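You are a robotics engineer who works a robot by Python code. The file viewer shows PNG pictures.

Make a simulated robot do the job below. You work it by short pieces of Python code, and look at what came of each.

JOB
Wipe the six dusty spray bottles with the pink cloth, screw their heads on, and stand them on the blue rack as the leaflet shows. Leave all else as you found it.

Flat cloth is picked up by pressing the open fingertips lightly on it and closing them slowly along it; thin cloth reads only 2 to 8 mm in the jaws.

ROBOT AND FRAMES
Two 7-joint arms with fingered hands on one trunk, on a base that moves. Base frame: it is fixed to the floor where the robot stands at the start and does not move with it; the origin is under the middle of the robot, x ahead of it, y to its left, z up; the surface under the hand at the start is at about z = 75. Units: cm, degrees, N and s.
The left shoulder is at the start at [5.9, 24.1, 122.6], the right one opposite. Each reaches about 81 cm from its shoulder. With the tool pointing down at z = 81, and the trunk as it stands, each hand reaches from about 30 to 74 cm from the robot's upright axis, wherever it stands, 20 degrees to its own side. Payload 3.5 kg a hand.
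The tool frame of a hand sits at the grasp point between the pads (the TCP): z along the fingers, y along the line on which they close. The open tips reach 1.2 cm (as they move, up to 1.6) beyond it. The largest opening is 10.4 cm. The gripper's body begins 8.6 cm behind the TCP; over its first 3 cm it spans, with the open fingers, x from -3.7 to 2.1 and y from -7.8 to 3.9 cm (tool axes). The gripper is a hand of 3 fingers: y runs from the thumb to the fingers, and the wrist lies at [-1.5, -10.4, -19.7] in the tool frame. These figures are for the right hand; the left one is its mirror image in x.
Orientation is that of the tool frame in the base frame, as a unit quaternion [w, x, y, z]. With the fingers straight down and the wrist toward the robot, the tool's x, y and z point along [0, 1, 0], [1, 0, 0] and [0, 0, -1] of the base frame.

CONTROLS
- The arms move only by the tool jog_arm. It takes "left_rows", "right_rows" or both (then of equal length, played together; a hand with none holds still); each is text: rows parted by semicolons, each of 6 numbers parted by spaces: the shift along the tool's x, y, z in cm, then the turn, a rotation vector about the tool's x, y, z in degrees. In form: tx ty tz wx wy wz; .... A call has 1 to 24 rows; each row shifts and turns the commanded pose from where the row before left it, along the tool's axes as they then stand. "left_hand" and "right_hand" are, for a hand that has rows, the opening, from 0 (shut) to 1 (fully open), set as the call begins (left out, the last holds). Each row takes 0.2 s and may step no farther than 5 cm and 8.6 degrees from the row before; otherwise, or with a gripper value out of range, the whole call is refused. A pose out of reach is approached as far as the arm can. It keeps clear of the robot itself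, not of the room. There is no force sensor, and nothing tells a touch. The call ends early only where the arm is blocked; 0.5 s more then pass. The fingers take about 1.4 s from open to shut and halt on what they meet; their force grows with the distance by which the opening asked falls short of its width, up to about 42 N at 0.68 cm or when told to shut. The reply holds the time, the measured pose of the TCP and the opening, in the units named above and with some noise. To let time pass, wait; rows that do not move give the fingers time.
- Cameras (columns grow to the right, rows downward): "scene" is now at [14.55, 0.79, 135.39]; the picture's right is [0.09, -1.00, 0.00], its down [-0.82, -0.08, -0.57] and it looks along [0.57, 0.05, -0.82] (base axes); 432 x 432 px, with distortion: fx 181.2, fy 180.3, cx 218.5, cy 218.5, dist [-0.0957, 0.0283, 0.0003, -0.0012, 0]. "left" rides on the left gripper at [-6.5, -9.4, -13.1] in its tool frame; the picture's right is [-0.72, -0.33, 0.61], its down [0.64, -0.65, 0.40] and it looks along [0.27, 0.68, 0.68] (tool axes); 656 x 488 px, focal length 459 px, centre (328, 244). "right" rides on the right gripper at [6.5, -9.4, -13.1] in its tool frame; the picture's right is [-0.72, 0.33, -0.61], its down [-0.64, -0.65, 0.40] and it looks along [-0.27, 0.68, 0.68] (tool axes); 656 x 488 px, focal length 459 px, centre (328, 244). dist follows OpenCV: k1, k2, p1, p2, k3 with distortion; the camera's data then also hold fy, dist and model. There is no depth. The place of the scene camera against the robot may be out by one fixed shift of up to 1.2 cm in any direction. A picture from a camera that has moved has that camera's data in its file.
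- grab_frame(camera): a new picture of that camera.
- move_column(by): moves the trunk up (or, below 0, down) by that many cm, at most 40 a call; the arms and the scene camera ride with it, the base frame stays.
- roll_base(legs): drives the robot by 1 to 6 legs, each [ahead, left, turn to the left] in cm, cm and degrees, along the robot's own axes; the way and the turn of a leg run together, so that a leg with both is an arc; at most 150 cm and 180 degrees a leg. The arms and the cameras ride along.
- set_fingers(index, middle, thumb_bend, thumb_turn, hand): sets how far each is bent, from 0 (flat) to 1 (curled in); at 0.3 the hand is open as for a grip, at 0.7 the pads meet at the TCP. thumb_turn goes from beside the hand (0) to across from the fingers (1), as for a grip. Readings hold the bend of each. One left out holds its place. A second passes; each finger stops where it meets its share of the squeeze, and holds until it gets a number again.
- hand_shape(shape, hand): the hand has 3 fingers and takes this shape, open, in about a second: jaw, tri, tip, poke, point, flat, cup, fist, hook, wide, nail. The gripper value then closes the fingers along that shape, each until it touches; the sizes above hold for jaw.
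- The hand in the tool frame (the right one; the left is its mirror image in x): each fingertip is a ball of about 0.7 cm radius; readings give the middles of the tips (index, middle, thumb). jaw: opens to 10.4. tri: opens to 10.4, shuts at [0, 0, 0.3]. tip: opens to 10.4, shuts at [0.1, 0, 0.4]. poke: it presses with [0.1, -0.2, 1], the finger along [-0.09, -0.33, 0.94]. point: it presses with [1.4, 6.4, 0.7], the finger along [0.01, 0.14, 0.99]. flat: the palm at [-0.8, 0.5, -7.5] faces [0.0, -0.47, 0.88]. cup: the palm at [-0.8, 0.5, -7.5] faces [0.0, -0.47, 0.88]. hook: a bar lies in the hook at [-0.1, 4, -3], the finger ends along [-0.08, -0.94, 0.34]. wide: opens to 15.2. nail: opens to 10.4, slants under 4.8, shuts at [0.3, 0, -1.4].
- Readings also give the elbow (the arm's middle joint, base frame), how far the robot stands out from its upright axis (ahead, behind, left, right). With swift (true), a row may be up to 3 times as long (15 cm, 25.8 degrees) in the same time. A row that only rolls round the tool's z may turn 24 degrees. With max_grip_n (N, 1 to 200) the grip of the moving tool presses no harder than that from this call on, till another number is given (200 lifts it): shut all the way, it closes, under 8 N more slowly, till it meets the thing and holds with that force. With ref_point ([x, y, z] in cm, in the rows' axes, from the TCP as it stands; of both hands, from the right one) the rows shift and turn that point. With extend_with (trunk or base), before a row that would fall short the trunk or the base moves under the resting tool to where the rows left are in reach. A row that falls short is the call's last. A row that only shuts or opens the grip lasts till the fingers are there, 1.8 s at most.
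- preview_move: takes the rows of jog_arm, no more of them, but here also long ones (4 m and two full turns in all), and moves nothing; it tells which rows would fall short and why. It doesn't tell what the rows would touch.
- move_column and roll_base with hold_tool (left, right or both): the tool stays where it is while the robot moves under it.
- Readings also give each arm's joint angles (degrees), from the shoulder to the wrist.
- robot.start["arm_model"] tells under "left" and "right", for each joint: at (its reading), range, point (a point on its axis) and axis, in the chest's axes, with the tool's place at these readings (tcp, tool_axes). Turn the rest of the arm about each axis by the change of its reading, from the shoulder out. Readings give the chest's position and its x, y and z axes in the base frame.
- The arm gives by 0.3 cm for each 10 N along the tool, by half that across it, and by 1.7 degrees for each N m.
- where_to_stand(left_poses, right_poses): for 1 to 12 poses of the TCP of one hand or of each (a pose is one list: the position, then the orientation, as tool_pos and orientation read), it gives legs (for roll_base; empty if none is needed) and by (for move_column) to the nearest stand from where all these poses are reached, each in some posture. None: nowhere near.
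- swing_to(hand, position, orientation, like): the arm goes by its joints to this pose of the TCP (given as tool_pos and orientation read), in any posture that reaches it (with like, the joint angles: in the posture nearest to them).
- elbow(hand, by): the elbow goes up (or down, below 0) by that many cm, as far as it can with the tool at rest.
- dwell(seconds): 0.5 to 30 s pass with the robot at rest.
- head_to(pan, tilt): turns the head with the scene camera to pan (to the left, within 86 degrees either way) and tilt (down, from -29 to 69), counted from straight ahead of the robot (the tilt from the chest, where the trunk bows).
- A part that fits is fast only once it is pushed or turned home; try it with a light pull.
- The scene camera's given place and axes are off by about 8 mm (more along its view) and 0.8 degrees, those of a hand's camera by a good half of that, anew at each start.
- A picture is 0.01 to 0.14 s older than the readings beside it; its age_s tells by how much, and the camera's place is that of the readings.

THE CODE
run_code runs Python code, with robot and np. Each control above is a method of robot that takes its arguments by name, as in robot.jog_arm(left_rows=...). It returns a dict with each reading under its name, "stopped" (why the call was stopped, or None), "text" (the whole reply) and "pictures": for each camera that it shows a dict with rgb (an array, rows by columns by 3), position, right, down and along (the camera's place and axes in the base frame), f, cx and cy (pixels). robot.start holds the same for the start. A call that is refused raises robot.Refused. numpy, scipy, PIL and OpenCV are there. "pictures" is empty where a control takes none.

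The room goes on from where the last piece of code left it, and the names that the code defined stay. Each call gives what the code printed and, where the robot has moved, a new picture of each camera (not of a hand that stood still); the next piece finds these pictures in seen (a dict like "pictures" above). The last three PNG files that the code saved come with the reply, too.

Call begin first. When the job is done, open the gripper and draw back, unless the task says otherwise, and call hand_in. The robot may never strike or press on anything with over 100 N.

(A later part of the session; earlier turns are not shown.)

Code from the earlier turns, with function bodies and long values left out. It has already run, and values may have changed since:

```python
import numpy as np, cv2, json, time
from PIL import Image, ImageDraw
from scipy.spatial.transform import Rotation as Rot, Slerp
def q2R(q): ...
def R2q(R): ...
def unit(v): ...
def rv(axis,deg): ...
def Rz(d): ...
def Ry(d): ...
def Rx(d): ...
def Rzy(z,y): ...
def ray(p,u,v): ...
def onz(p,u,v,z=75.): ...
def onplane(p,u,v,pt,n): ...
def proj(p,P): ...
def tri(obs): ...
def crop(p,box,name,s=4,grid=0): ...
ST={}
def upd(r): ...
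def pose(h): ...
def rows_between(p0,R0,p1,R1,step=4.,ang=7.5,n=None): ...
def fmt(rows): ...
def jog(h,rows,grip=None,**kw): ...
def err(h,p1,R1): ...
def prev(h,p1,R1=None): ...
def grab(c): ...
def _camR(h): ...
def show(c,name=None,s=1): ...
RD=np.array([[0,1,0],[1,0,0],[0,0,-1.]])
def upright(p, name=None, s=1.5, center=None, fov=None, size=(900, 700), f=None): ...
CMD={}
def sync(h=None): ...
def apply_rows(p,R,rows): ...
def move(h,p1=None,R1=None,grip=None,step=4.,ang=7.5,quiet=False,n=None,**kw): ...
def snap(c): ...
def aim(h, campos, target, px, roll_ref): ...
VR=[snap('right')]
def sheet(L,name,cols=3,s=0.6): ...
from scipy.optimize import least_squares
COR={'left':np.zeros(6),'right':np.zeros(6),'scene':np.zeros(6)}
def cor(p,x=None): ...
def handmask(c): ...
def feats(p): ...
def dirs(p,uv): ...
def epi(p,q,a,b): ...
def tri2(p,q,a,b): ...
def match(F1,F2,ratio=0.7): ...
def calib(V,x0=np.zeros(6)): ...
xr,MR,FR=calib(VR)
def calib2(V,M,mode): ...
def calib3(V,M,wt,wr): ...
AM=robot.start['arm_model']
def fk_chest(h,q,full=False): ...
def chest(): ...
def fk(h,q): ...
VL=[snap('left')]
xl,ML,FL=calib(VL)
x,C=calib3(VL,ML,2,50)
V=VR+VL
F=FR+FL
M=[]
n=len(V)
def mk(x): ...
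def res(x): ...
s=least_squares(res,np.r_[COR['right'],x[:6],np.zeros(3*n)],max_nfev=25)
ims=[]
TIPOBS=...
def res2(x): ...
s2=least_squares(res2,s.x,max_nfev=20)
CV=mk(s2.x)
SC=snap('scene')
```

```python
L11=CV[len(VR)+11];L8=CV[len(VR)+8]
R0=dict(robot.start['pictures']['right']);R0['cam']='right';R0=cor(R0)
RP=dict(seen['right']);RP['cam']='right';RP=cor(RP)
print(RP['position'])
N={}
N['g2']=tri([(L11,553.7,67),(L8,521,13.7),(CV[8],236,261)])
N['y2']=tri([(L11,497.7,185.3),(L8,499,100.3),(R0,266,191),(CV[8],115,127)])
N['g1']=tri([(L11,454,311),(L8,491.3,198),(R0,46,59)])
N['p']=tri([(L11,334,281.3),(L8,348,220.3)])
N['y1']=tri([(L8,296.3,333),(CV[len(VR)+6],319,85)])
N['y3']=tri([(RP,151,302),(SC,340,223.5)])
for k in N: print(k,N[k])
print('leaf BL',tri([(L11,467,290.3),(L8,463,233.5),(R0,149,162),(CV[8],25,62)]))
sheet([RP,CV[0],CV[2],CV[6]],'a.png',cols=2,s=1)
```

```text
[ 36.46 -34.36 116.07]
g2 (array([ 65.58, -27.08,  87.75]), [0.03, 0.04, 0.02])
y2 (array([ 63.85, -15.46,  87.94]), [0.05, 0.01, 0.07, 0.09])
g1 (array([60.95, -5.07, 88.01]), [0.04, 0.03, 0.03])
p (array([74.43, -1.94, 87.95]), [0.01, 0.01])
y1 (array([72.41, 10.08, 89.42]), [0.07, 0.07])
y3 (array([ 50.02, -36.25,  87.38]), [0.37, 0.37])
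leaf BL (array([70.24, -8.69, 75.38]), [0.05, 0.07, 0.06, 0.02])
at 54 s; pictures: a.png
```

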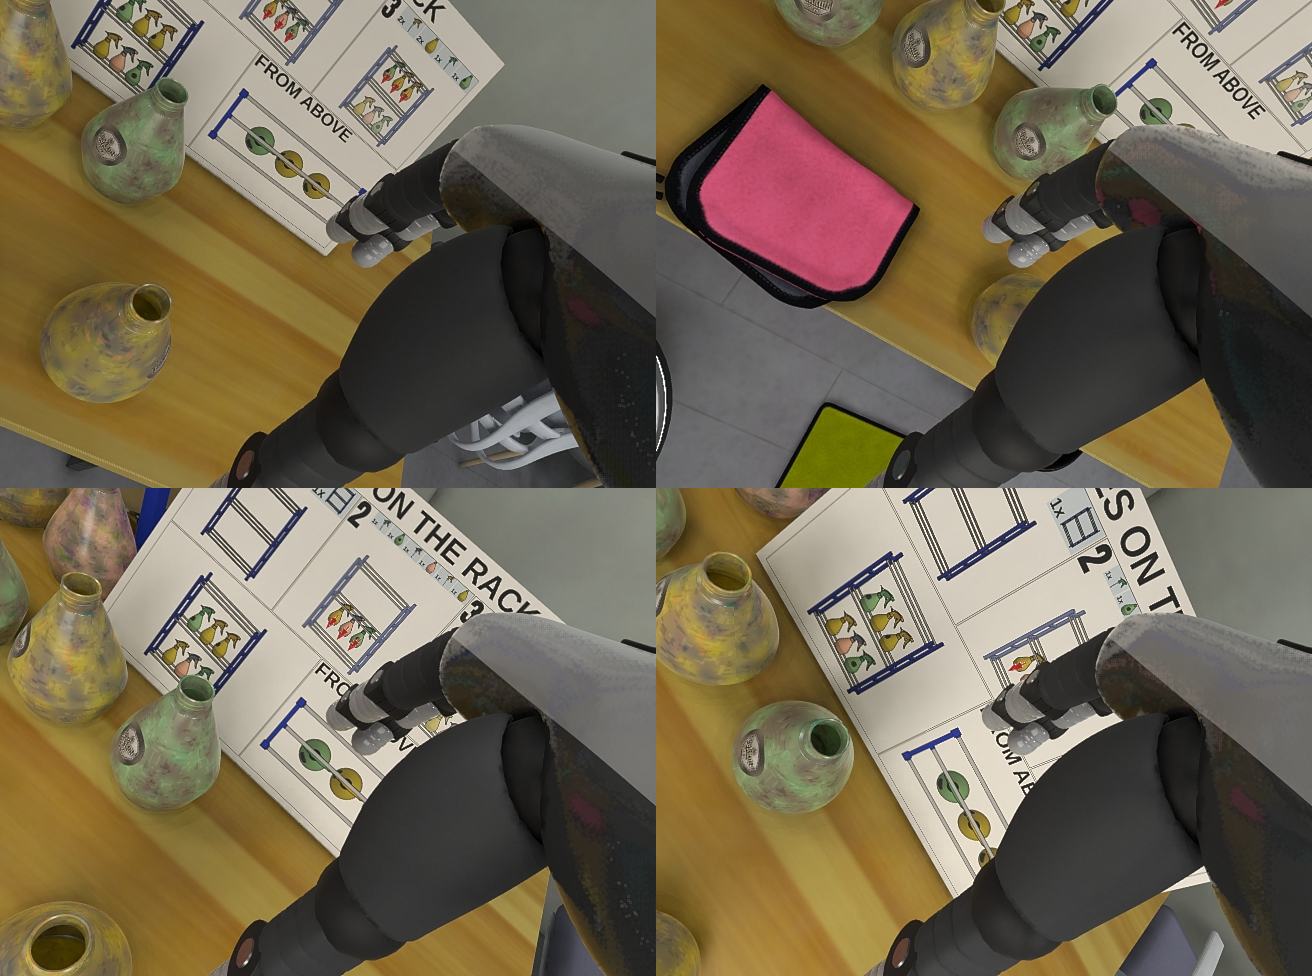

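```python
def reach(h,p,R):
    r=robot.preview_move(**{h+'_rows':fmt(rows_between(*CMD[h],np.array(p,float),R,n=8))})
    ok='every row' in r['text']
    if not ok: print(r['text'][:400])
    return ok
def cs(c): return cor(snap(c))
VC=[]
for cp,T,roll in [([27,-24,104],[45,-16,76],0),([24,-36,96],[45,-18,76],20)]:
    p,R=aim('right',cp,T,(190,230),Rz(roll)@RD)
    print(p,R[:,2])
    if reach('right',p,R):
        move('right',p,R); VC.append(cs('right'))
sheet(VC,'a.png',cols=2,s=1.2)
```

```text
[ 36.42 -26.01  89.53] [-0.06  0.21 -0.98]
right at [ 36.37 -25.92  89.44] err [-0.05  0.09 -0.09] 0.5 deg gap 10.38 q [32.3, 81.9, -56.9, 135.4, 37.8, -43.8, 63.2]
[ 37.18 -32.36  85.26] [ 0.14  0.35 -0.93]
right at [ 37.08 -32.34  85.14] err [-0.1   0.02 -0.12] 0.7 deg gap 10.38 q [29.7, 87.6, -70.6, 111.4, 17.5, 11.5, 58.3]
at 58 s; pictures: scene, right, a.png
```

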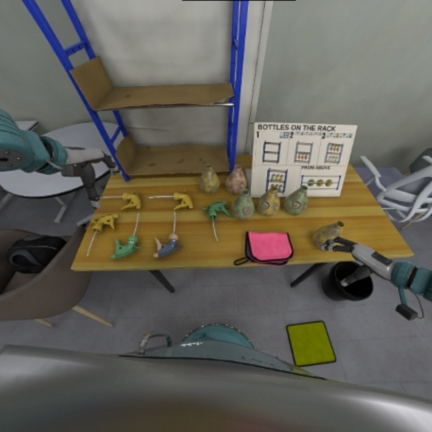

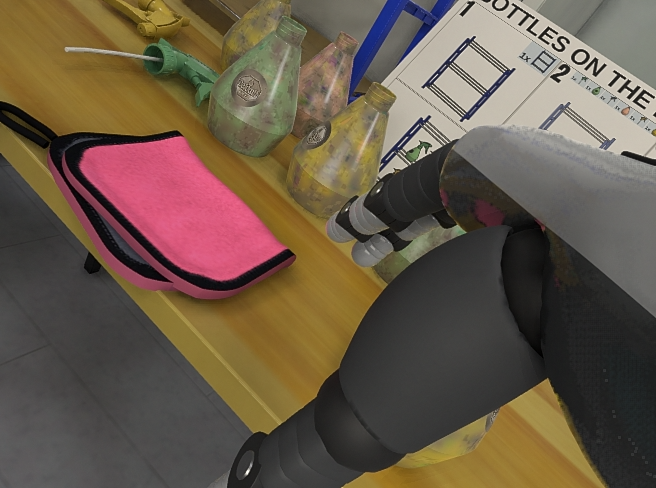

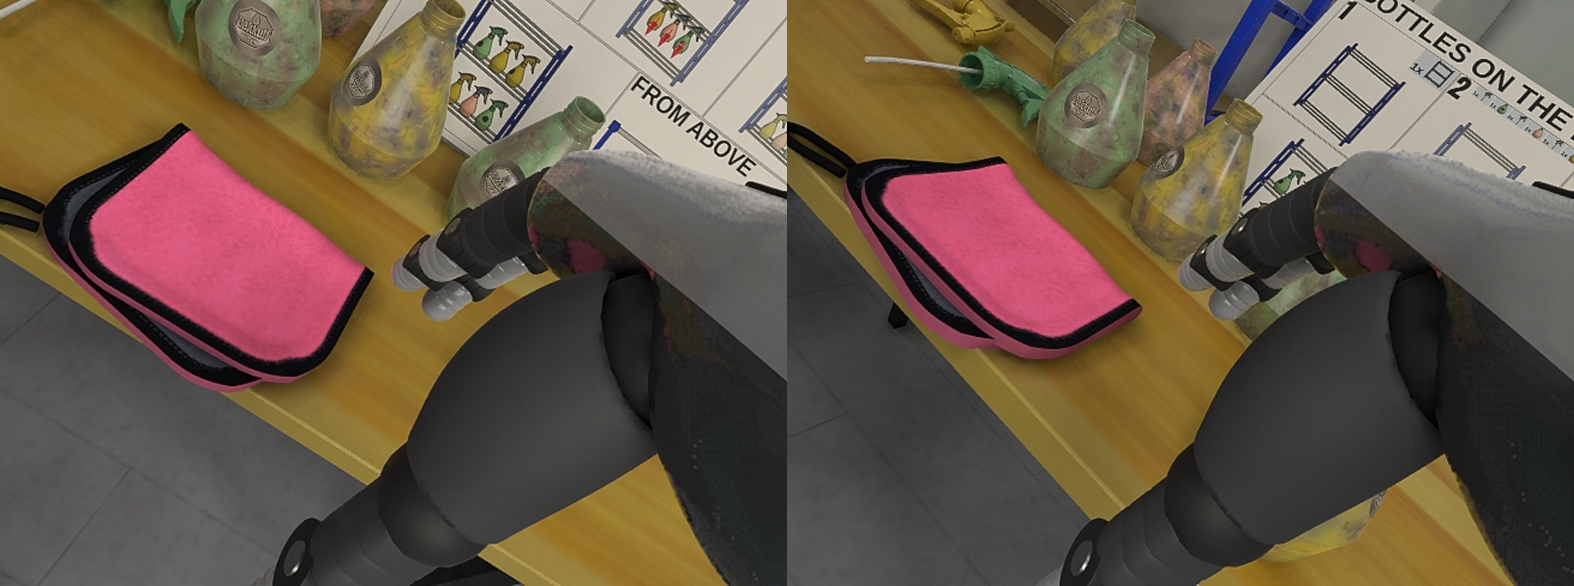

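```python
U1=upright(VC[1],'a.png',s=3,center=(170,200),size=(1200,700))
U2=upright(VC[1],'b.png',s=4,center=(300,120),size=(1200,900))
U0=upright(VC[0],'c.png',s=3,center=(170,215),size=(1200,800))
```

```text
at 58 s; pictures: a.png, b.png, c.png
```

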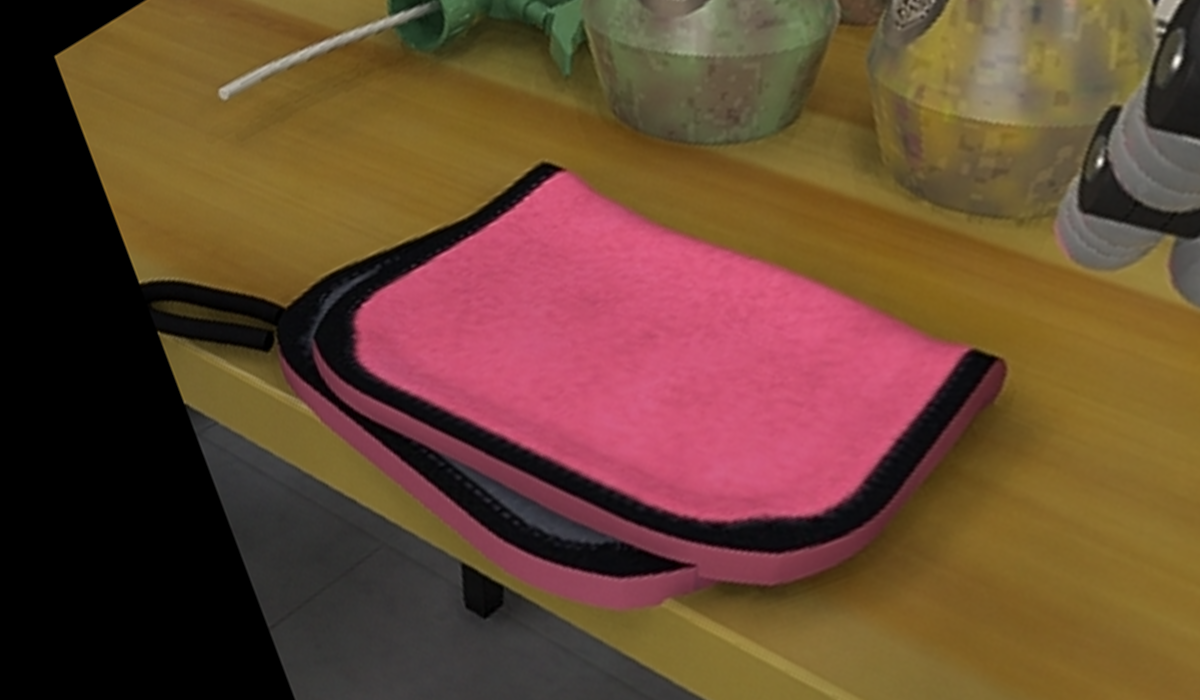

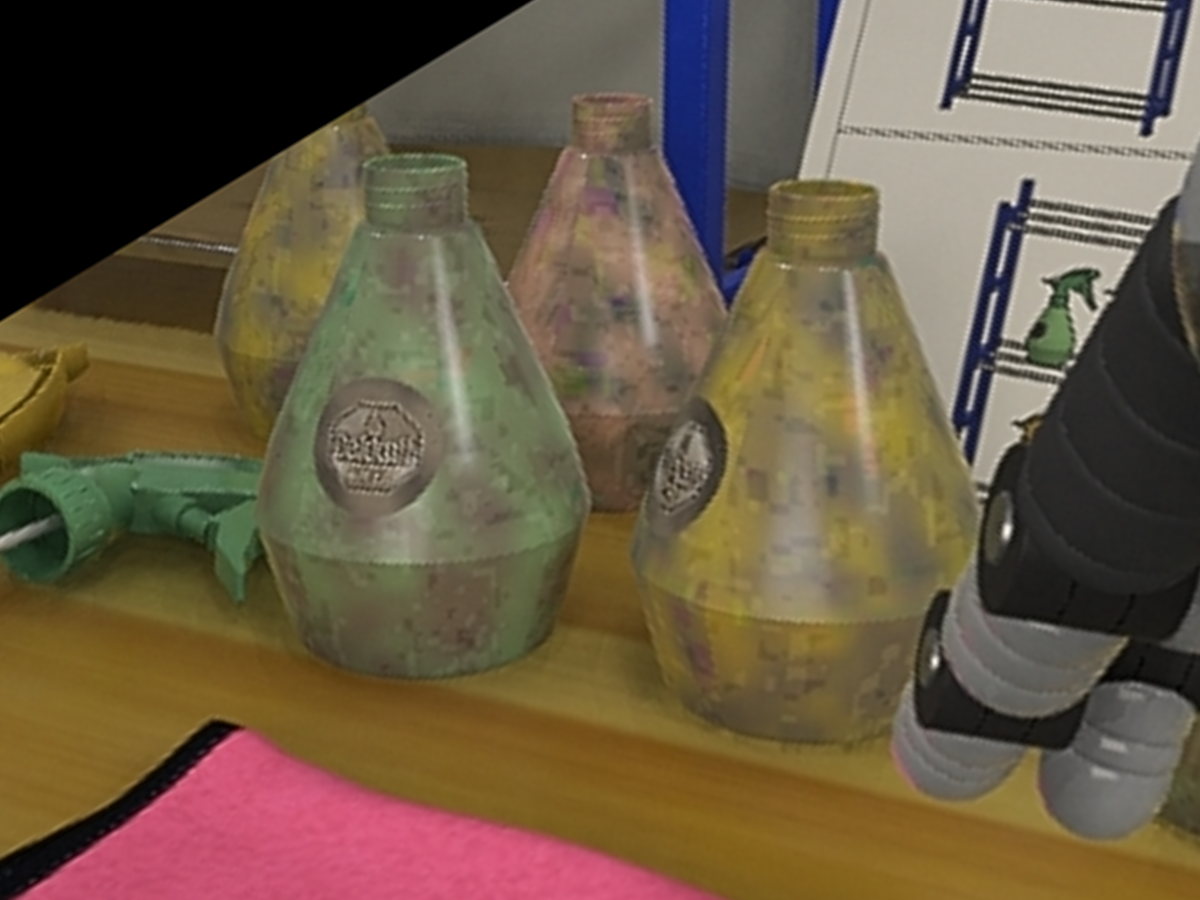

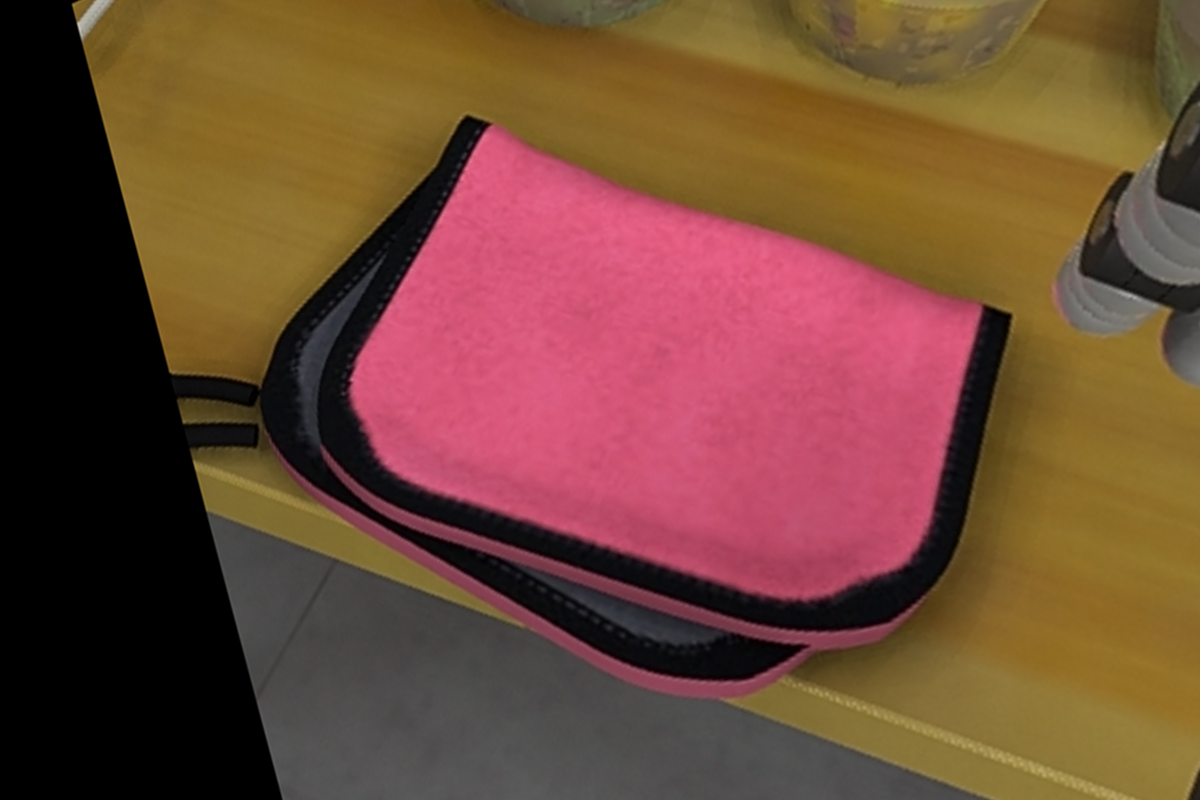

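```python
print('TL',tri([(U1,546,163),(U0,467,116),(CV[0],109,84)]))
print('TR',tri([(U1,1000,358),(U0,1010,315),(CV[0],263,205)]))
print('loop end',tri([(U1,270,338),(U0,256,432)]))
print('layer cross',tri([(U1,697,567),(U0,808,646)]))
print('pink corner',tri([(U1,358,308),(U0,355,365)]))
def rz(p,u,v,c):
    o,d=ray(p,u,v); t=((np.array(c[:2])-o[:2])@d[:2])/(d[:2]@d[:2]); P=o+t*d
    return np.array([np.linalg.norm(P[:2]-c[:2]),P[2]])
for nm,pts in dict(g1=[(364,163),(468,163),(366,218),(468,218),(360,222),(478,222),(315,320),(520,320),(268,450),(578,450),(257,510),(590,510),(280,590),(572,580),(300,640),(553,625)],
   y2=[(768,190),(880,192),(766,250),(878,250),(885,255),(930,360),(970,470),(632,555),(650,630),(668,685)],p=[(573,100),(651,100),(573,146),(651,146),(565,150),(660,150),(510,275),(722,290)]).items():
    print(nm,[tuple(rz(U2,u,v,N[nm][0]).round(2).tolist()) for u,v in pts])
# front points of rings
for nm,(u,v),r in [('g1',(425,564),4.2),('g1',(425,678),3.2),('g1',(420,237),1.5),('y2',(800,622),4.2),('y2',(800,742),3.2)]:
    o,d=ray(U2,u,v); c=N[nm][0]; t=((c[:2]-o[:2])@d[:2])/(d[:2]@d[:2])-r/np.linalg.norm(d[:2]); print(nm,o+t*d)
print(onz(U0,800,680,75.2),onz(U0,1100,795,75.2),onz(U0,200,462,75.2),onz(U1,670,602,75.2),onz(U1,165,335,75.2))
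def topview(p,z,box,s=30,name=None):
    x0,x1,y0,y1=box
    X,Y=np.meshgrid(np.arange(x1,x0,-1/s),np.arange(y1,y0,-1/s),indexing='ij')
    px=proj(p,np.stack([X,Y,np.full_like(X,z)],-1).reshape(-1,3)).reshape(X.shape+(2,)).astype(np.float32)
    im=cv2.remap(p['rgb'],px[...,0],px[...,1],cv2.INTER_CUBIC)
    g=1 if s>=30 else 5
    for x in range(int(np.ceil(x0/g))*g,int(x1)+1,g):
        for y in range(int(np.ceil(y0/g))*g,int(y1)+1,g):
            cv2.circle(im,(int((y1-y)*s),int((x1-x)*s)),2 if (x%5==0 and y%5==0) else 1,(255,255,255) if (x%5==0 and y%5==0) else (0,255,255),-1)
        if x%5==0: cv2.putText(im,str(x),(2,int((x1-x)*s)+4),0,0.45,(255,255,255),1)
    for y in range(int(np.ceil(y0/5))*5,int(y1)+1,5): cv2.putText(im,str(y),(int((y1-y)*s)-10,14),0,0.45,(255,255,255),1)
    if name: Image.fromarray(im).save(name)
    return im
topview(CV[0],76.8,(34,56,-28,2),30,'a.png');
```

```text
TL (array([51.44, -6.86, 76.71]), [0.21, 0.02, 0.21])
TR (array([ 52.71, -22.51,  76.15]), [0.13, 0.23, 0.13])
loop end (array([40.29, -7.77, 75.58]), [0.0, 0.0])
layer cross (array([ 41.64, -22.09,  75.88]), [0.02, 0.02])
pink corner (array([42.64, -8.97, 76.17]), [0.23, 0.23])
g1 [(1.48, 88.25), (1.19, 88.2), (1.48, 86.82), (1.16, 86.77), (1.64, 86.72), (1.42, 86.66), (2.92, 84.17), (2.48, 84.03), (4.32, 80.7), (4.0, 80.42), (4.7, 79.04), (4.32, 78.7), (4.22, 76.67), (3.82, 76.62), (3.76, 75.12), (3.28, 75.25)]
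y2 [(1.53, 88.13), (1.13, 88.14), (1.54, 86.67), (1.15, 86.74), (1.32, 86.62), (2.53, 84.08), (3.65, 81.35), (4.73, 78.78), (4.26, 76.69), (3.77, 75.11)]
p [(1.57, 88.22), (0.95, 88.22), (1.58, 86.73), (0.97, 86.73), (1.84, 86.6), (1.26, 86.6), (3.7, 82.47), (3.38, 81.97)]
g1 [57.64 -7.66 78.78]
g1 [58.33 -6.93 75.17]
g1 [59.75 -5.98 86.58]
y2 [ 59.98 -17.14  78.74]
y2 [ 60.91 -16.75  75.14]
[ 41.12 -22.21  75.2 ] [ 41.87 -28.8   75.2 ] [39.06 -6.9  75.2 ] [ 41.02 -21.94  75.2 ] [38.58 -5.1  75.2 ]
at 58 s; pictures: a.png
```

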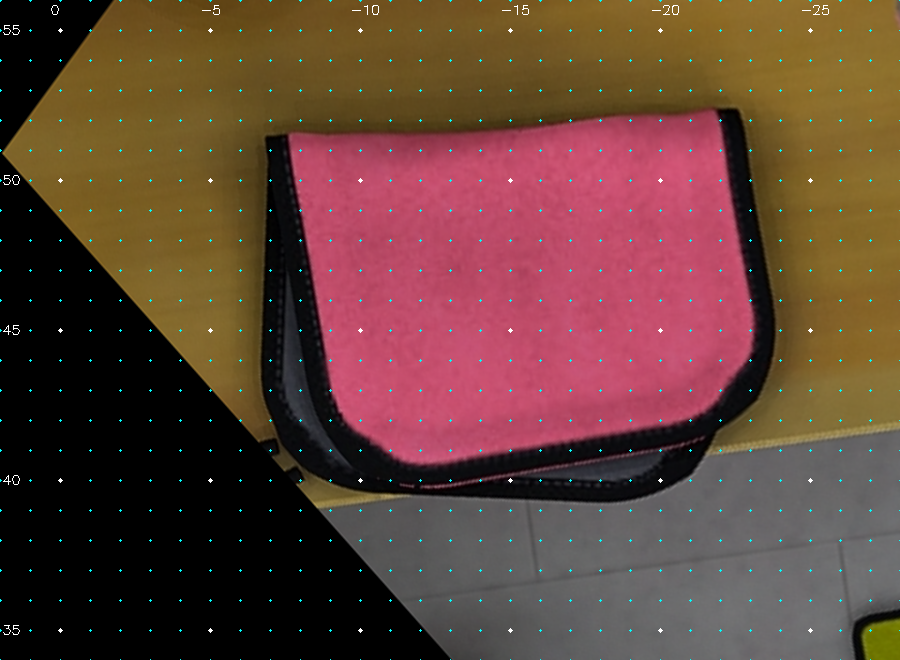

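```python
move('right',[35,-30,98],RD)
move('right',[42,-14,98],Rz(0)@RD)
p,R=aim('left',[36,24,108],[38,-14,104],(480,200),Rz(-80)@RD)
print(p,R)
if reach('left',p,R):
    move('left',p,R)
    H=[upright(cs('left'),None,s=1.6,center=(480,200),size=(600,600))]
    for g in (0.5,0.2,0.0):
        move('right',grip=g,n=3,quiet=True); H.append(upright(cs('left'),None,s=1.6,center=(480,200),size=(600,600))); print(g,ST['right_finger_gap'],ST['right_fingertips'],ST['right_bend'])
    sheet(H,'a.png',cols=2,s=1)
```

```text
right at [ 35.71 -30.91  94.86] err [ 0.71 -0.91 -3.14] 9.3 deg gap 10.38 q [71.8, 95.7, -89.4, 144.3, 37.4, -46.0, 62.9]
right at [ 36.13 -29.84  94.76] err [ -5.87 -15.84  -3.24] 9.3 deg gap 10.38 q [71.8, 92.8, -89.0, 144.4, 36.4, -48.4, 65.0]
[ 43.74   8.66 105.37] [[ 0.99  0.12  0.01]
 [ 0.09 -0.68 -0.73]
 [-0.07  0.73 -0.68]]
left at [ 43.59   8.64 105.45] err [-0.15 -0.02  0.08] 0.3 deg gap 10.35 q [49.5, 52.5, -50.0, 105.0, 139.2, -45.7, -70.3]
right at [ 36.26 -29.85  94.82] err [ -5.74 -15.85  -3.18] 9.4 deg gap 5.07 q [71.1, 92.3, -89.8, 143.7, 34.9, -47.9, 65.7]
0.5 5.12 [[0.57, 3.35, 0.34], [-1.09, 3.36, 0.48], [0.1, -3.37, 0.14]] [0.5, 0.5, 0.5, 1.0]
right at [ 36.26 -29.86  94.82] err [ -5.74 -15.86  -3.18] 9.4 deg gap 2.0 q [71.1, 92.3, -89.8, 143.7, 34.9, -47.9, 65.7]
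0.2 2.0 [[0.56, 1.69, 0.36], [-1.18, 1.67, 0.34], [-0.01, -1.78, 0.31]] [0.62, 0.62, 0.62, 1.0]
right at [ 36.26 -29.85  94.82] err [ -5.74 -15.85  -3.18] 9.4 deg gap 0.0 q [71.1, 92.3, -89.8, 143.7, 34.9, -47.9, 65.7]
0.0 0.0 [[0.62, 0.04, 0.3], [-1.12, 0.12, 0.2], [-0.19, 0.1, -0.01]] [0.72, 0.72, 0.75, 1.0]
at 72 s; pictures: scene, right, left, a.png
```

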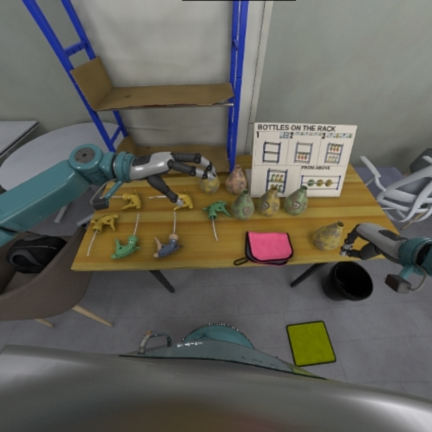

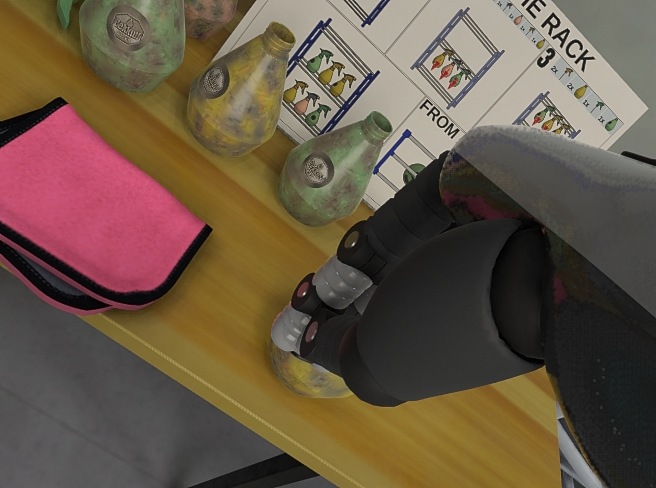

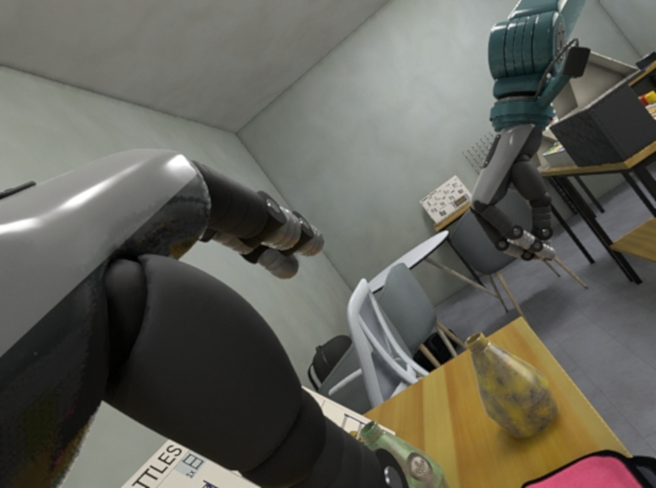

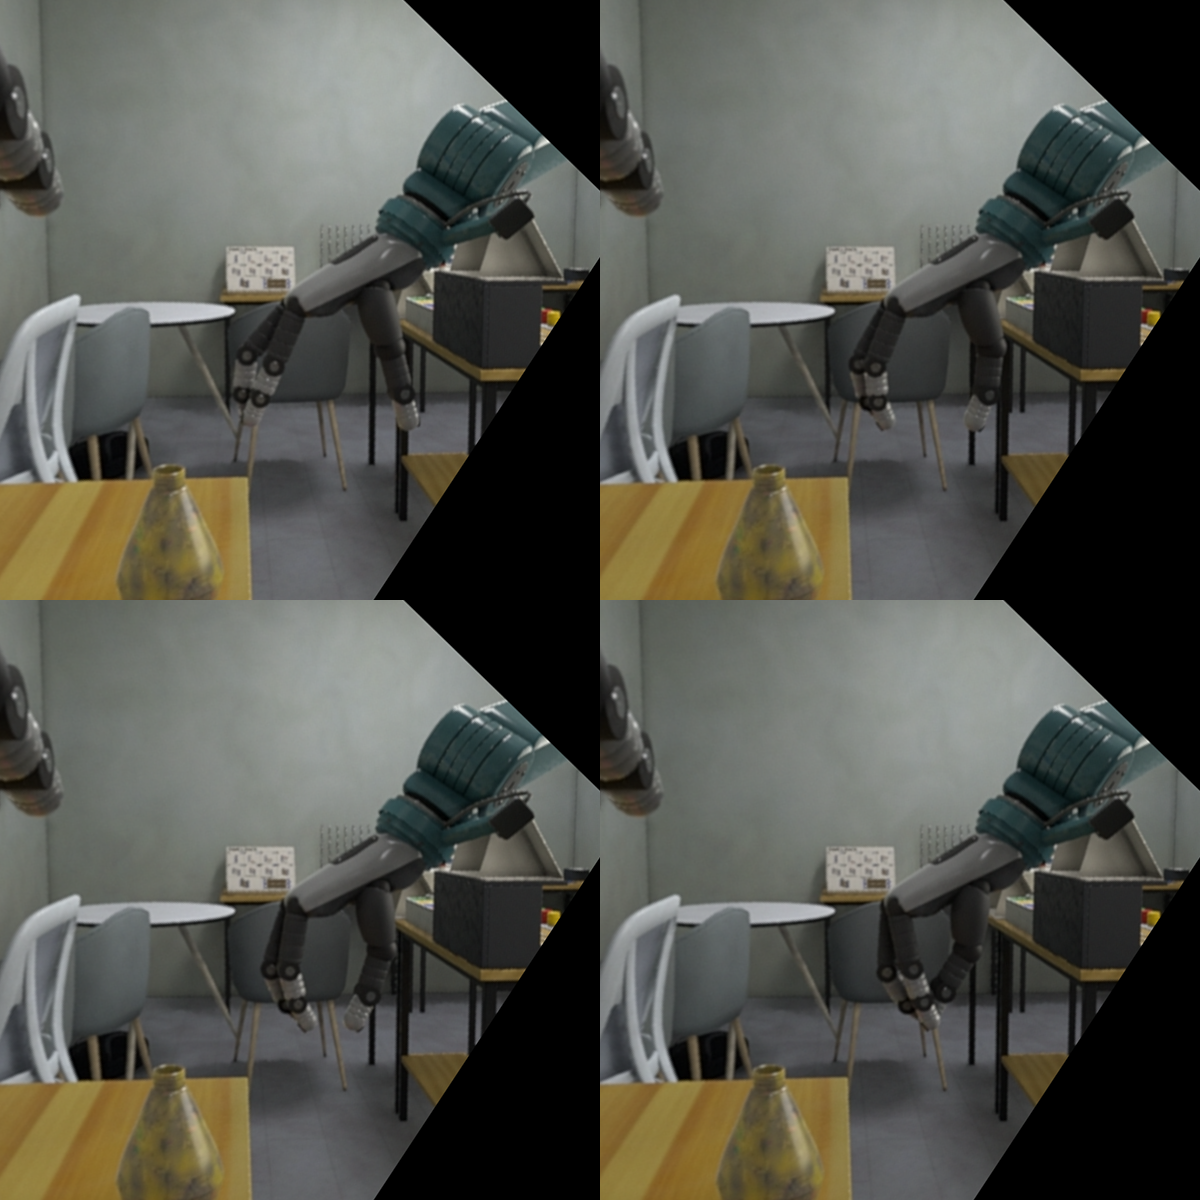

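```python
lib6=r'''
class Short(Exception): pass
def path_rows(h,wps,step=4.,ang=7.5,n=None):
    p0,R0=CMD[h]; rows=[]
    for p1,R1 in wps:
        p1=p0 if p1 is None else np.array(p1,float); R1=R0 if R1 is None else R1
        rows+=rows_between(p0,R0,p1,R1,step,ang,n); p0,R0=p1,R1
    return rows,(p0,R0)
def check(h,rows):
    r=robot.preview_move(**{h+'_rows':fmt(rows)})
    if 'every row' not in r['text']: raise Short(r['text'][:700])
def run_rows(rowsd,grip=None,tol=1.0,atol=4,quiet=True,chk=True,**kw):
    n=len(next(iter(rowsd.values()))); r=None
    for i in range(0,n,24):
        a={h+'_rows':fmt(rows[i:i+24]) for h,rows in rowsd.items()}
        if chk:
            t=robot.preview_move(**a)['text']
            if 'every row' not in t: raise Short('chunk %d: '%i+t[:700])
        if grip and i==0:
            for h,g in grip.items():
                if g is not None: a[h+'_hand']=g
        a.update(kw)
        r=upd(robot.jog_arm(**a)); ST['last']=r['text']
        bad=False
        for h,rows in rowsd.items():
            CMD[h]=apply_rows(*CMD[h],[[float('%.4f'%x) for x in rw] for rw in rows[i:i+24]])
            e,an=err(h,*CMD[h])
            if np.linalg.norm(e)>tol or an>atol or 'short' in r['text']: bad=True
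            if bad or (not quiet and i+24>=n): print(h,'at',pose(h)[0],'err',e,'%.1f deg'%an,'gap',ST[h+'_finger_gap'],'q',ST[h+'_joint angles'])
        if r.get('stopped') or bad:
            print(r['text'][:400])
            if r.get('stopped') or 'short' in r['text']:
                upd(robot.dwell(seconds=0.5))
                for h in rowsd: CMD[h]=pose(h)
            raise Short('off course')
    return r
def path(h,wps,grip=None,step=4.,ang=7.5,n=None,quiet=False,**kw):
    rows,_=path_rows(h,wps,step,ang,n)
    return run_rows({h:rows},{h:grip},quiet=quiet,**kw)
def move(h,p1=None,R1=None,**kw): return path(h,[(p1,R1)],**kw)
def rel(h,d,**kw): return move(h,CMD[h][0]+np.array(d,float),None,**kw)
def grip(h,g,n=3,**kw):
    r=run_rows({h:[[0]*6]*n},{h:g},chk=False,**kw)
    print(h,'gap',ST[h+'_finger_gap'],'tips',ST[h+'_fingertips'],'bend',ST[h+'_bend']); return r
def cs(c): return cor(snap(c))
def sheet(L,name,cols=3,s=0.6):
    ims=[cv2.resize(p['rgb'] if isinstance(p,dict) else p,None,fx=s,fy=s,interpolation=cv2.INTER_AREA if s<1 else cv2.INTER_CUBIC) for p in L]
    h=max(i.shape[0] for i in ims); w=max(i.shape[1] for i in ims)
    rows=(len(ims)+cols-1)//cols
    S=np.zeros((rows*h,cols*w,3),np.uint8)
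    for k,i in enumerate(ims): S[(k//cols)*h:(k//cols)*h+i.shape[0],(k%cols)*w:(k%cols)*w+i.shape[1]]=i
    Image.fromarray(S).save(name)
def planeview(p,o,ex,ey,box,s=30,name=None,g=1):
    # image of plane o+a*ex+b*ey; a to the right, b upward
    a0,a1,b0,b1=box
    B,A=np.meshgrid(np.arange(b1,b0,-1/s),np.arange(a0,a1,1/s),indexing='ij')
    px=proj(p,(np.array(o)+A[...,None]*np.array(ex)+B[...,None]*np.array(ey)).reshape(-1,3)).reshape(A.shape+(2,)).astype(np.float32)
    im=cv2.remap(p['rgb'],px[...,0],px[...,1],cv2.INTER_CUBIC)
    if g:
      for a in range(int(np.ceil(a0)),int(a1)+1):
        for b in range(int(np.ceil(b0)),int(b1)+1):
            big=(a%5==0 and b%5==0)
            if big or g==1: cv2.circle(im,(int((a-a0)*s),int((b1-b)*s)),2 if big else 1,(255,0,0) if big else (0,255,255),-1)
            if b%5==0 and a==int(np.ceil(a0)): cv2.putText(im,str(b),(2,int((b1-b)*s)+4),0,0.45,(255,255,255),1)
        if a%5==0: cv2.putText(im,str(a),(int((a-a0)*s)-10,14),0,0.45,(255,255,255),1)
    if name: Image.fromarray(im).save(name)
    return im
'''
open('/workdir/lib6.py','w').write(lib6); exec(lib6)
sync()
tp,tR=pose('right')
sheet([planeview(H[k],tp,-tR[:,1],-tR[:,2],(-9,17,-3,26),s=24) for k in (0,2)],'a.png',cols=2,s=1)
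```

```text
at 75 s; pictures: scene, a.png
```

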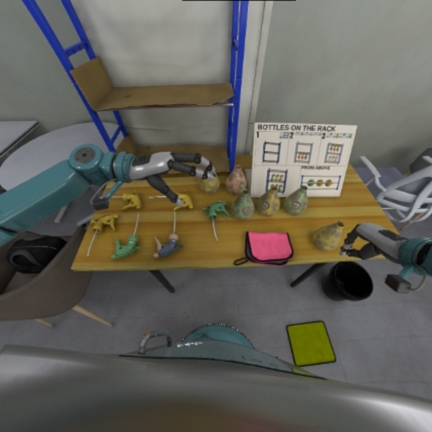

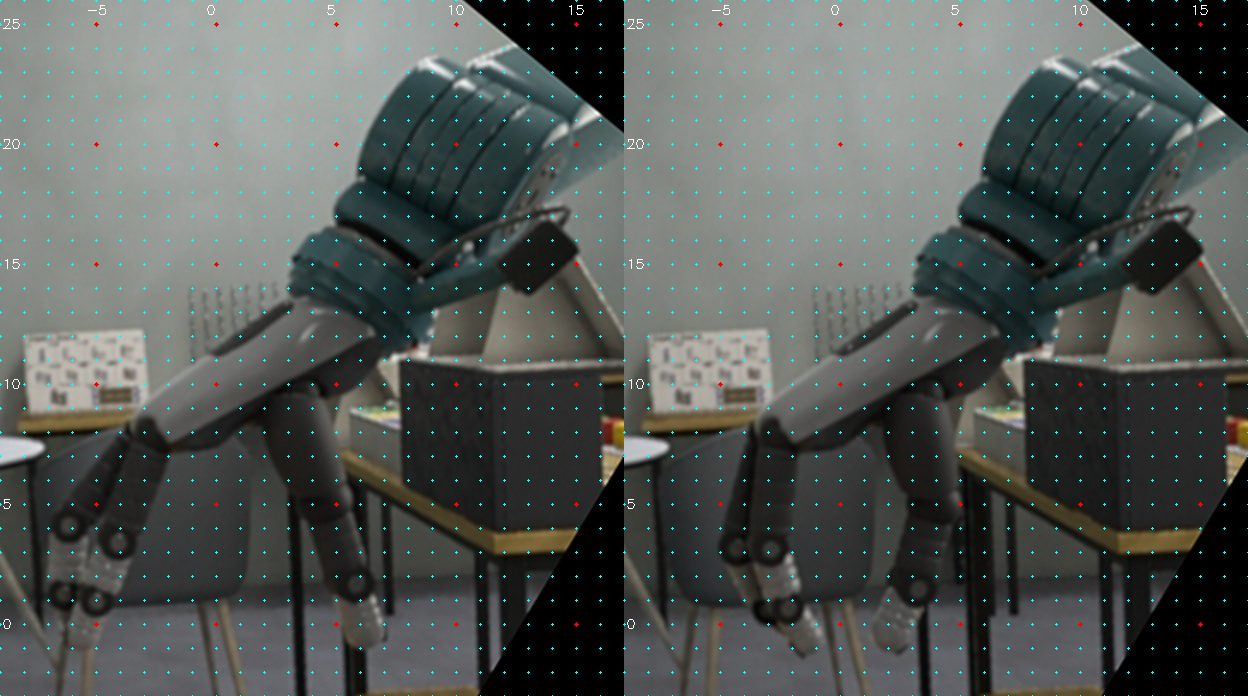

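```python
lib7=r'''
LIM={h:np.array(AM[h]['range']) for h in AM}
def ik(h,p,R,q0,dz=0,base=None,wq=0.002):
    c,C=chest() if base is None else base; c=c+[0,0,dz]
    pc=C.T@(np.array(p,float)-c); Rc=C.T@R
    q=np.array(q0,float); lo,hi=LIM[h].T; mid=(lo+hi)/2
    for it in range(80):
        P,T,J=fk_chest(h,q,True)
        e=np.r_[pc-P,Rot.from_matrix(Rc@T.T).as_rotvec()*20]
        Jm=np.array([np.r_[np.cross(a,P-o),a*20] for o,a in J]).T*np.pi/180
        Ji=Jm.T@np.linalg.inv(Jm@Jm.T+1e-4*np.eye(6))
        x=(q-mid)/(hi-lo)*2
        dq=Ji@e+(np.eye(7)-Ji@Jm)@(-x**5*8)
        m=np.abs(dq).max()
        if m>15: dq*=15/m
        q=np.clip(q+dq,lo,hi)
        if m<0.05: break
    P,T=fk_chest(h,q); e=np.linalg.norm(np.r_[pc-P,Rot.from_matrix(Rc@T.T).as_rotvec()*20])
    return q,e,float(np.min(np.minimum(q-lo,hi-q)))
def column(by,**kw):
    r=upd(robot.move_column(by=by,**kw)); sync(); print('chest',ST['chest position'],ST['chest axes'][0],'L',pose('left')[0],'R',pose('right')[0]); return r
def roll(legs,**kw):
    r=upd(robot.roll_base(legs=legs,**kw)); sync(); print('base',ST['robot x, y, heading'],'L',pose('left')[0],'R',pose('right')[0]); return r
def swing(h,p,R,like=None):
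    a=dict(hand=h,position=[float(x) for x in p],orientation=R2q(R))
    if like is not None: a['like']=[float(x) for x in like]
    r=upd(robot.swing_to(**a)); sync(h); print(h,'swung to',pose(h)[0],err(h,np.array(p,float),R),ST[h+'_joint angles']); return r
'''
open('/workdir/lib7.py','w').write(lib7); exec(lib7)
column(8)
for yaw in (0,7,45,90,97):
    print(yaw,ik('right',[46,-15,77.3],Rz(yaw)@RD,ST['right_joint angles']),ik('right',[46,-15,95],Rz(yaw)@RD,ST['right_joint angles']))
```

```text
chest [2.18, -0.01, 130.88] [0.9982, 0.0, -0.0599] L [ 43.71   8.58 113.51] R [ 36.15 -29.72 102.77]
0 (array([ 27.75,  27.  , -61.03,  84.95,   1.55, -55.36,  63.54]), np.float64(0.0001099040929159897), 50.00228086911598) (array([ 47.74,  39.48, -67.42, 115.05,  21.35, -80.84,  67.93]), np.float64(0.0006601471367950933), 28.945085546443536)
7 (array([ 28.86,  29.05, -62.35,  84.99,   5.65, -50.36,  57.06]), np.float64(7.4127124290523e-05), 52.04804225412849) (array([ 46.69,  41.2 , -65.71, 115.09,  23.95, -75.7 ,  60.32]), np.float64(0.0005075913698367892), 28.9078557606191)
45 (array([ 38.37,  34.51, -70.54,  77.06,  51.15, -29.93,  -3.23]), np.float64(8.952830027898131e-05), 57.514982414095556) (array([ 48.05,  46.66, -62.45, 107.54,  53.6 , -54.52,   9.95]), np.float64(0.0001036039251991117), 36.46086862144003)
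90 (array([ 42.92,  22.31, -57.82,  50.44,  89.35, -58.32, -86.13]), np.float64(0.00043731412885622144), 45.306831263046945) (array([ 56.05,  39.96, -63.58,  86.45,  92.52, -65.92, -56.74]), np.float64(0.0002906169604308358), 49.08174202514711)
97 (array([ 45.12,  19.24, -57.43,  44.09,  90.08, -63.44, -94.76]), np.float64(0.0006764032732471146), 42.08676777343002) (array([ 57.9 ,  38.05, -64.7 ,  82.56,  95.82, -69.79, -64.83]), np.float64(0.00036331936104107065), 45.21128587658069)
at 80 s; pictures: scene, right, left
```

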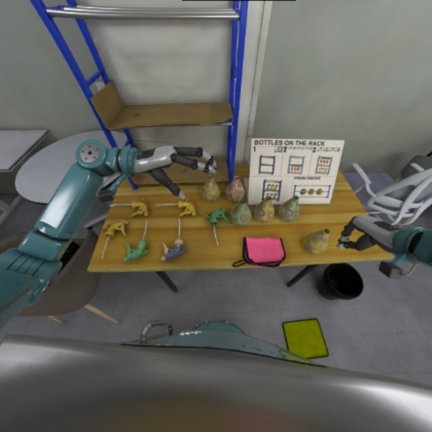

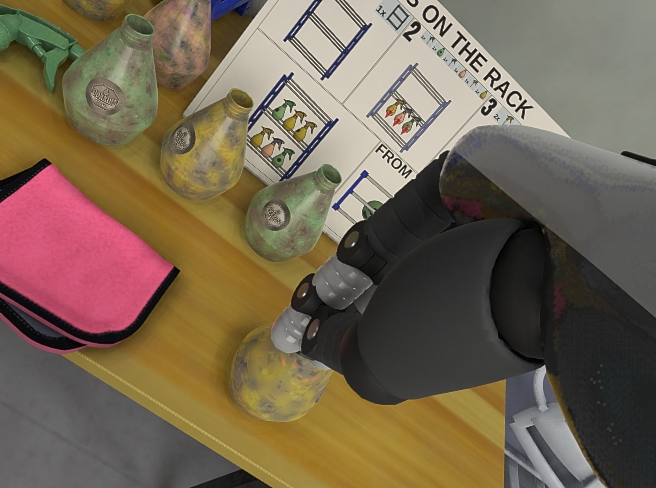

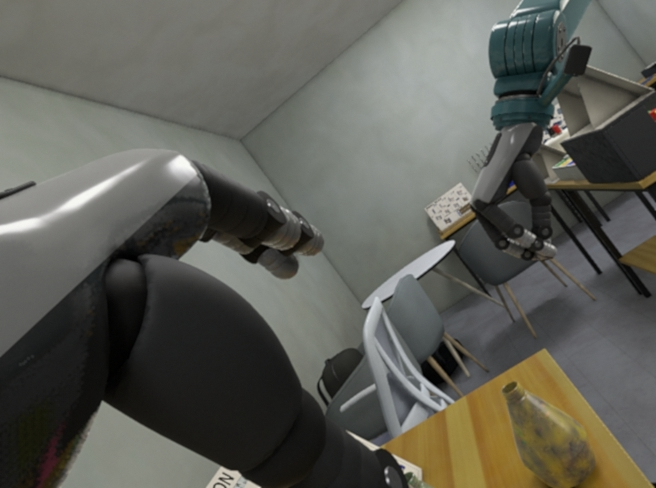

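```python
move('right',[44,-18,98],Rz(30)@RD,grip=1.0)
move('right',[46,-15,90],Rz(97)@RD)
p,R=aim('left',[36,20,100],[46,-15,78],(480,230),Rz(-70)@RD)
print(p,R)
move('left',p,R)
move('right',[46,-15,79.5])
def lookL(center=(480,230),s=2.2,size=(900,650),name='a.png'): return upright(cs('left'),name,s=s,center=center,size=size)
U=lookL()
```

```text
right at [ 43.97 -18.03  97.87] err [-0.03 -0.03 -0.13] 0.4 deg gap 9.69 q [42.2, 51.7, -55.1, 119.5, 43.1, -63.8, 29.5]
right at [ 45.95 -14.86  89.98] err [-0.05  0.14 -0.02] 0.6 deg gap 9.68 q [54.0, 34.7, -65.3, 75.2, 95.0, -66.9, -71.1]
[45.91  8.41 91.65] [[ 0.96  0.28  0.08]
 [ 0.29 -0.87 -0.41]
 [-0.05  0.41 -0.91]]
left at [46.09  8.47 91.44] err [ 0.18  0.06 -0.21] 0.2 deg gap 10.35 q [26.7, 28.0, -32.9, 85.5, 87.8, -55.8, -62.0]
right at [ 45.77 -14.89  79.41] err [-0.23  0.11 -0.09] 0.6 deg gap 9.68 q [47.6, 23.9, -64.2, 52.1, 95.0, -62.1, -88.9]
at 92 s; pictures: scene, right, left, a.png
```

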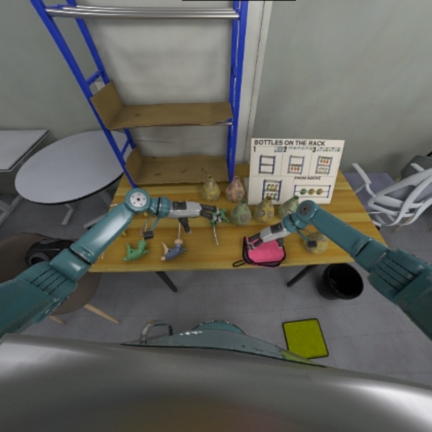

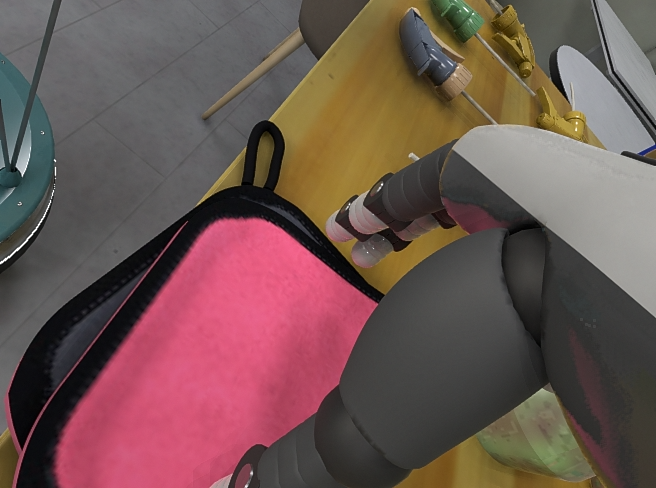

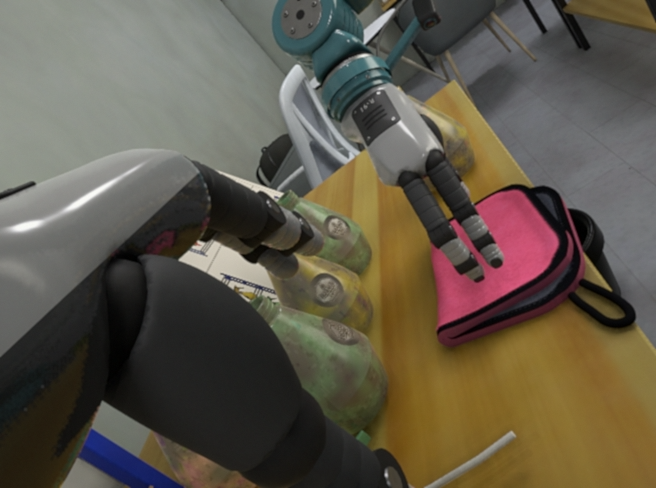

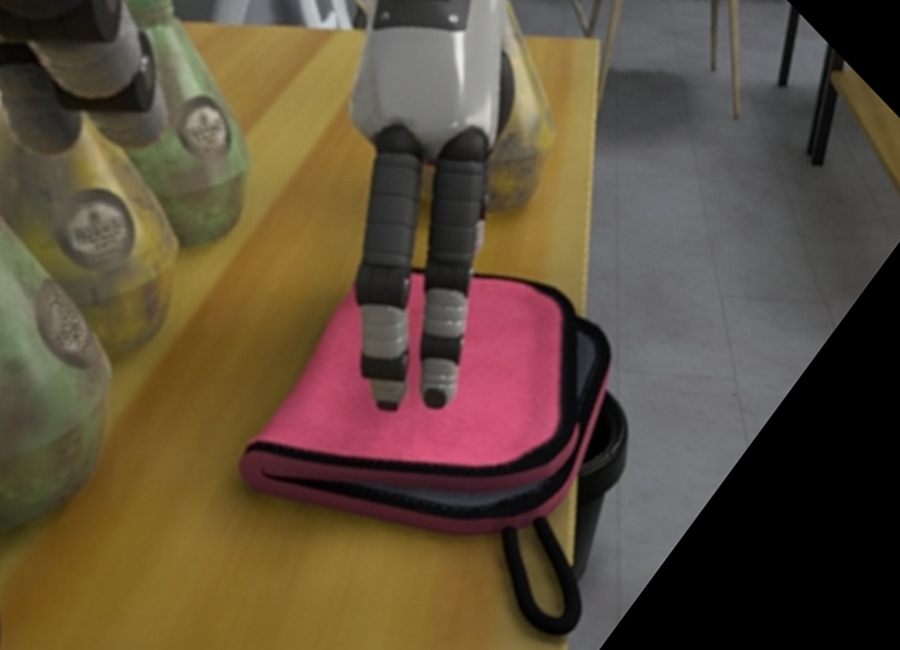

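```python
ims=[]
for z in (78.4,78.0,77.7,77.4):
    move('right',[46,-15,z],quiet=True)
    U=lookL(name=None,size=(600,520),s=2.4,center=(490,260)); ims.append(U)
    print(z,pose('right')[0],ST['right_orientation'],ST['right_fingertips'],ST['right_bend'])
sheet(ims,'a.png',cols=2,s=1)
```

```text
78.4 [ 45.87 -15.    78.42] [-0.005, -0.06, 0.998, 0.001] [[0.65, 5.89, 0.26], [-1.09, 5.93, 0.36], [0.04, -5.96, 0.05]] [0.3, 0.3, 0.35, 0.97]
78.0 [ 45.89 -15.1   78.06] [-0.005, -0.06, 0.998, 0.001] [[0.65, 5.89, 0.26], [-1.09, 5.93, 0.36], [0.04, -5.96, 0.05]] [0.3, 0.3, 0.35, 0.97]
77.7 [ 45.83 -14.97  77.78] [-0.005, -0.06, 0.998, 0.001] [[0.65, 5.89, 0.26], [-1.09, 5.93, 0.36], [0.04, -5.96, 0.05]] [0.3, 0.3, 0.35, 0.97]
77.4 [ 45.76 -14.83  77.4 ] [-0.005, -0.06, 0.998, 0.001] [[0.65, 5.89, 0.26], [-1.09, 5.93, 0.36], [0.04, -5.96, 0.05]] [0.3, 0.3, 0.35, 0.97]
at 105 s; pictures: scene, right, a.png
```

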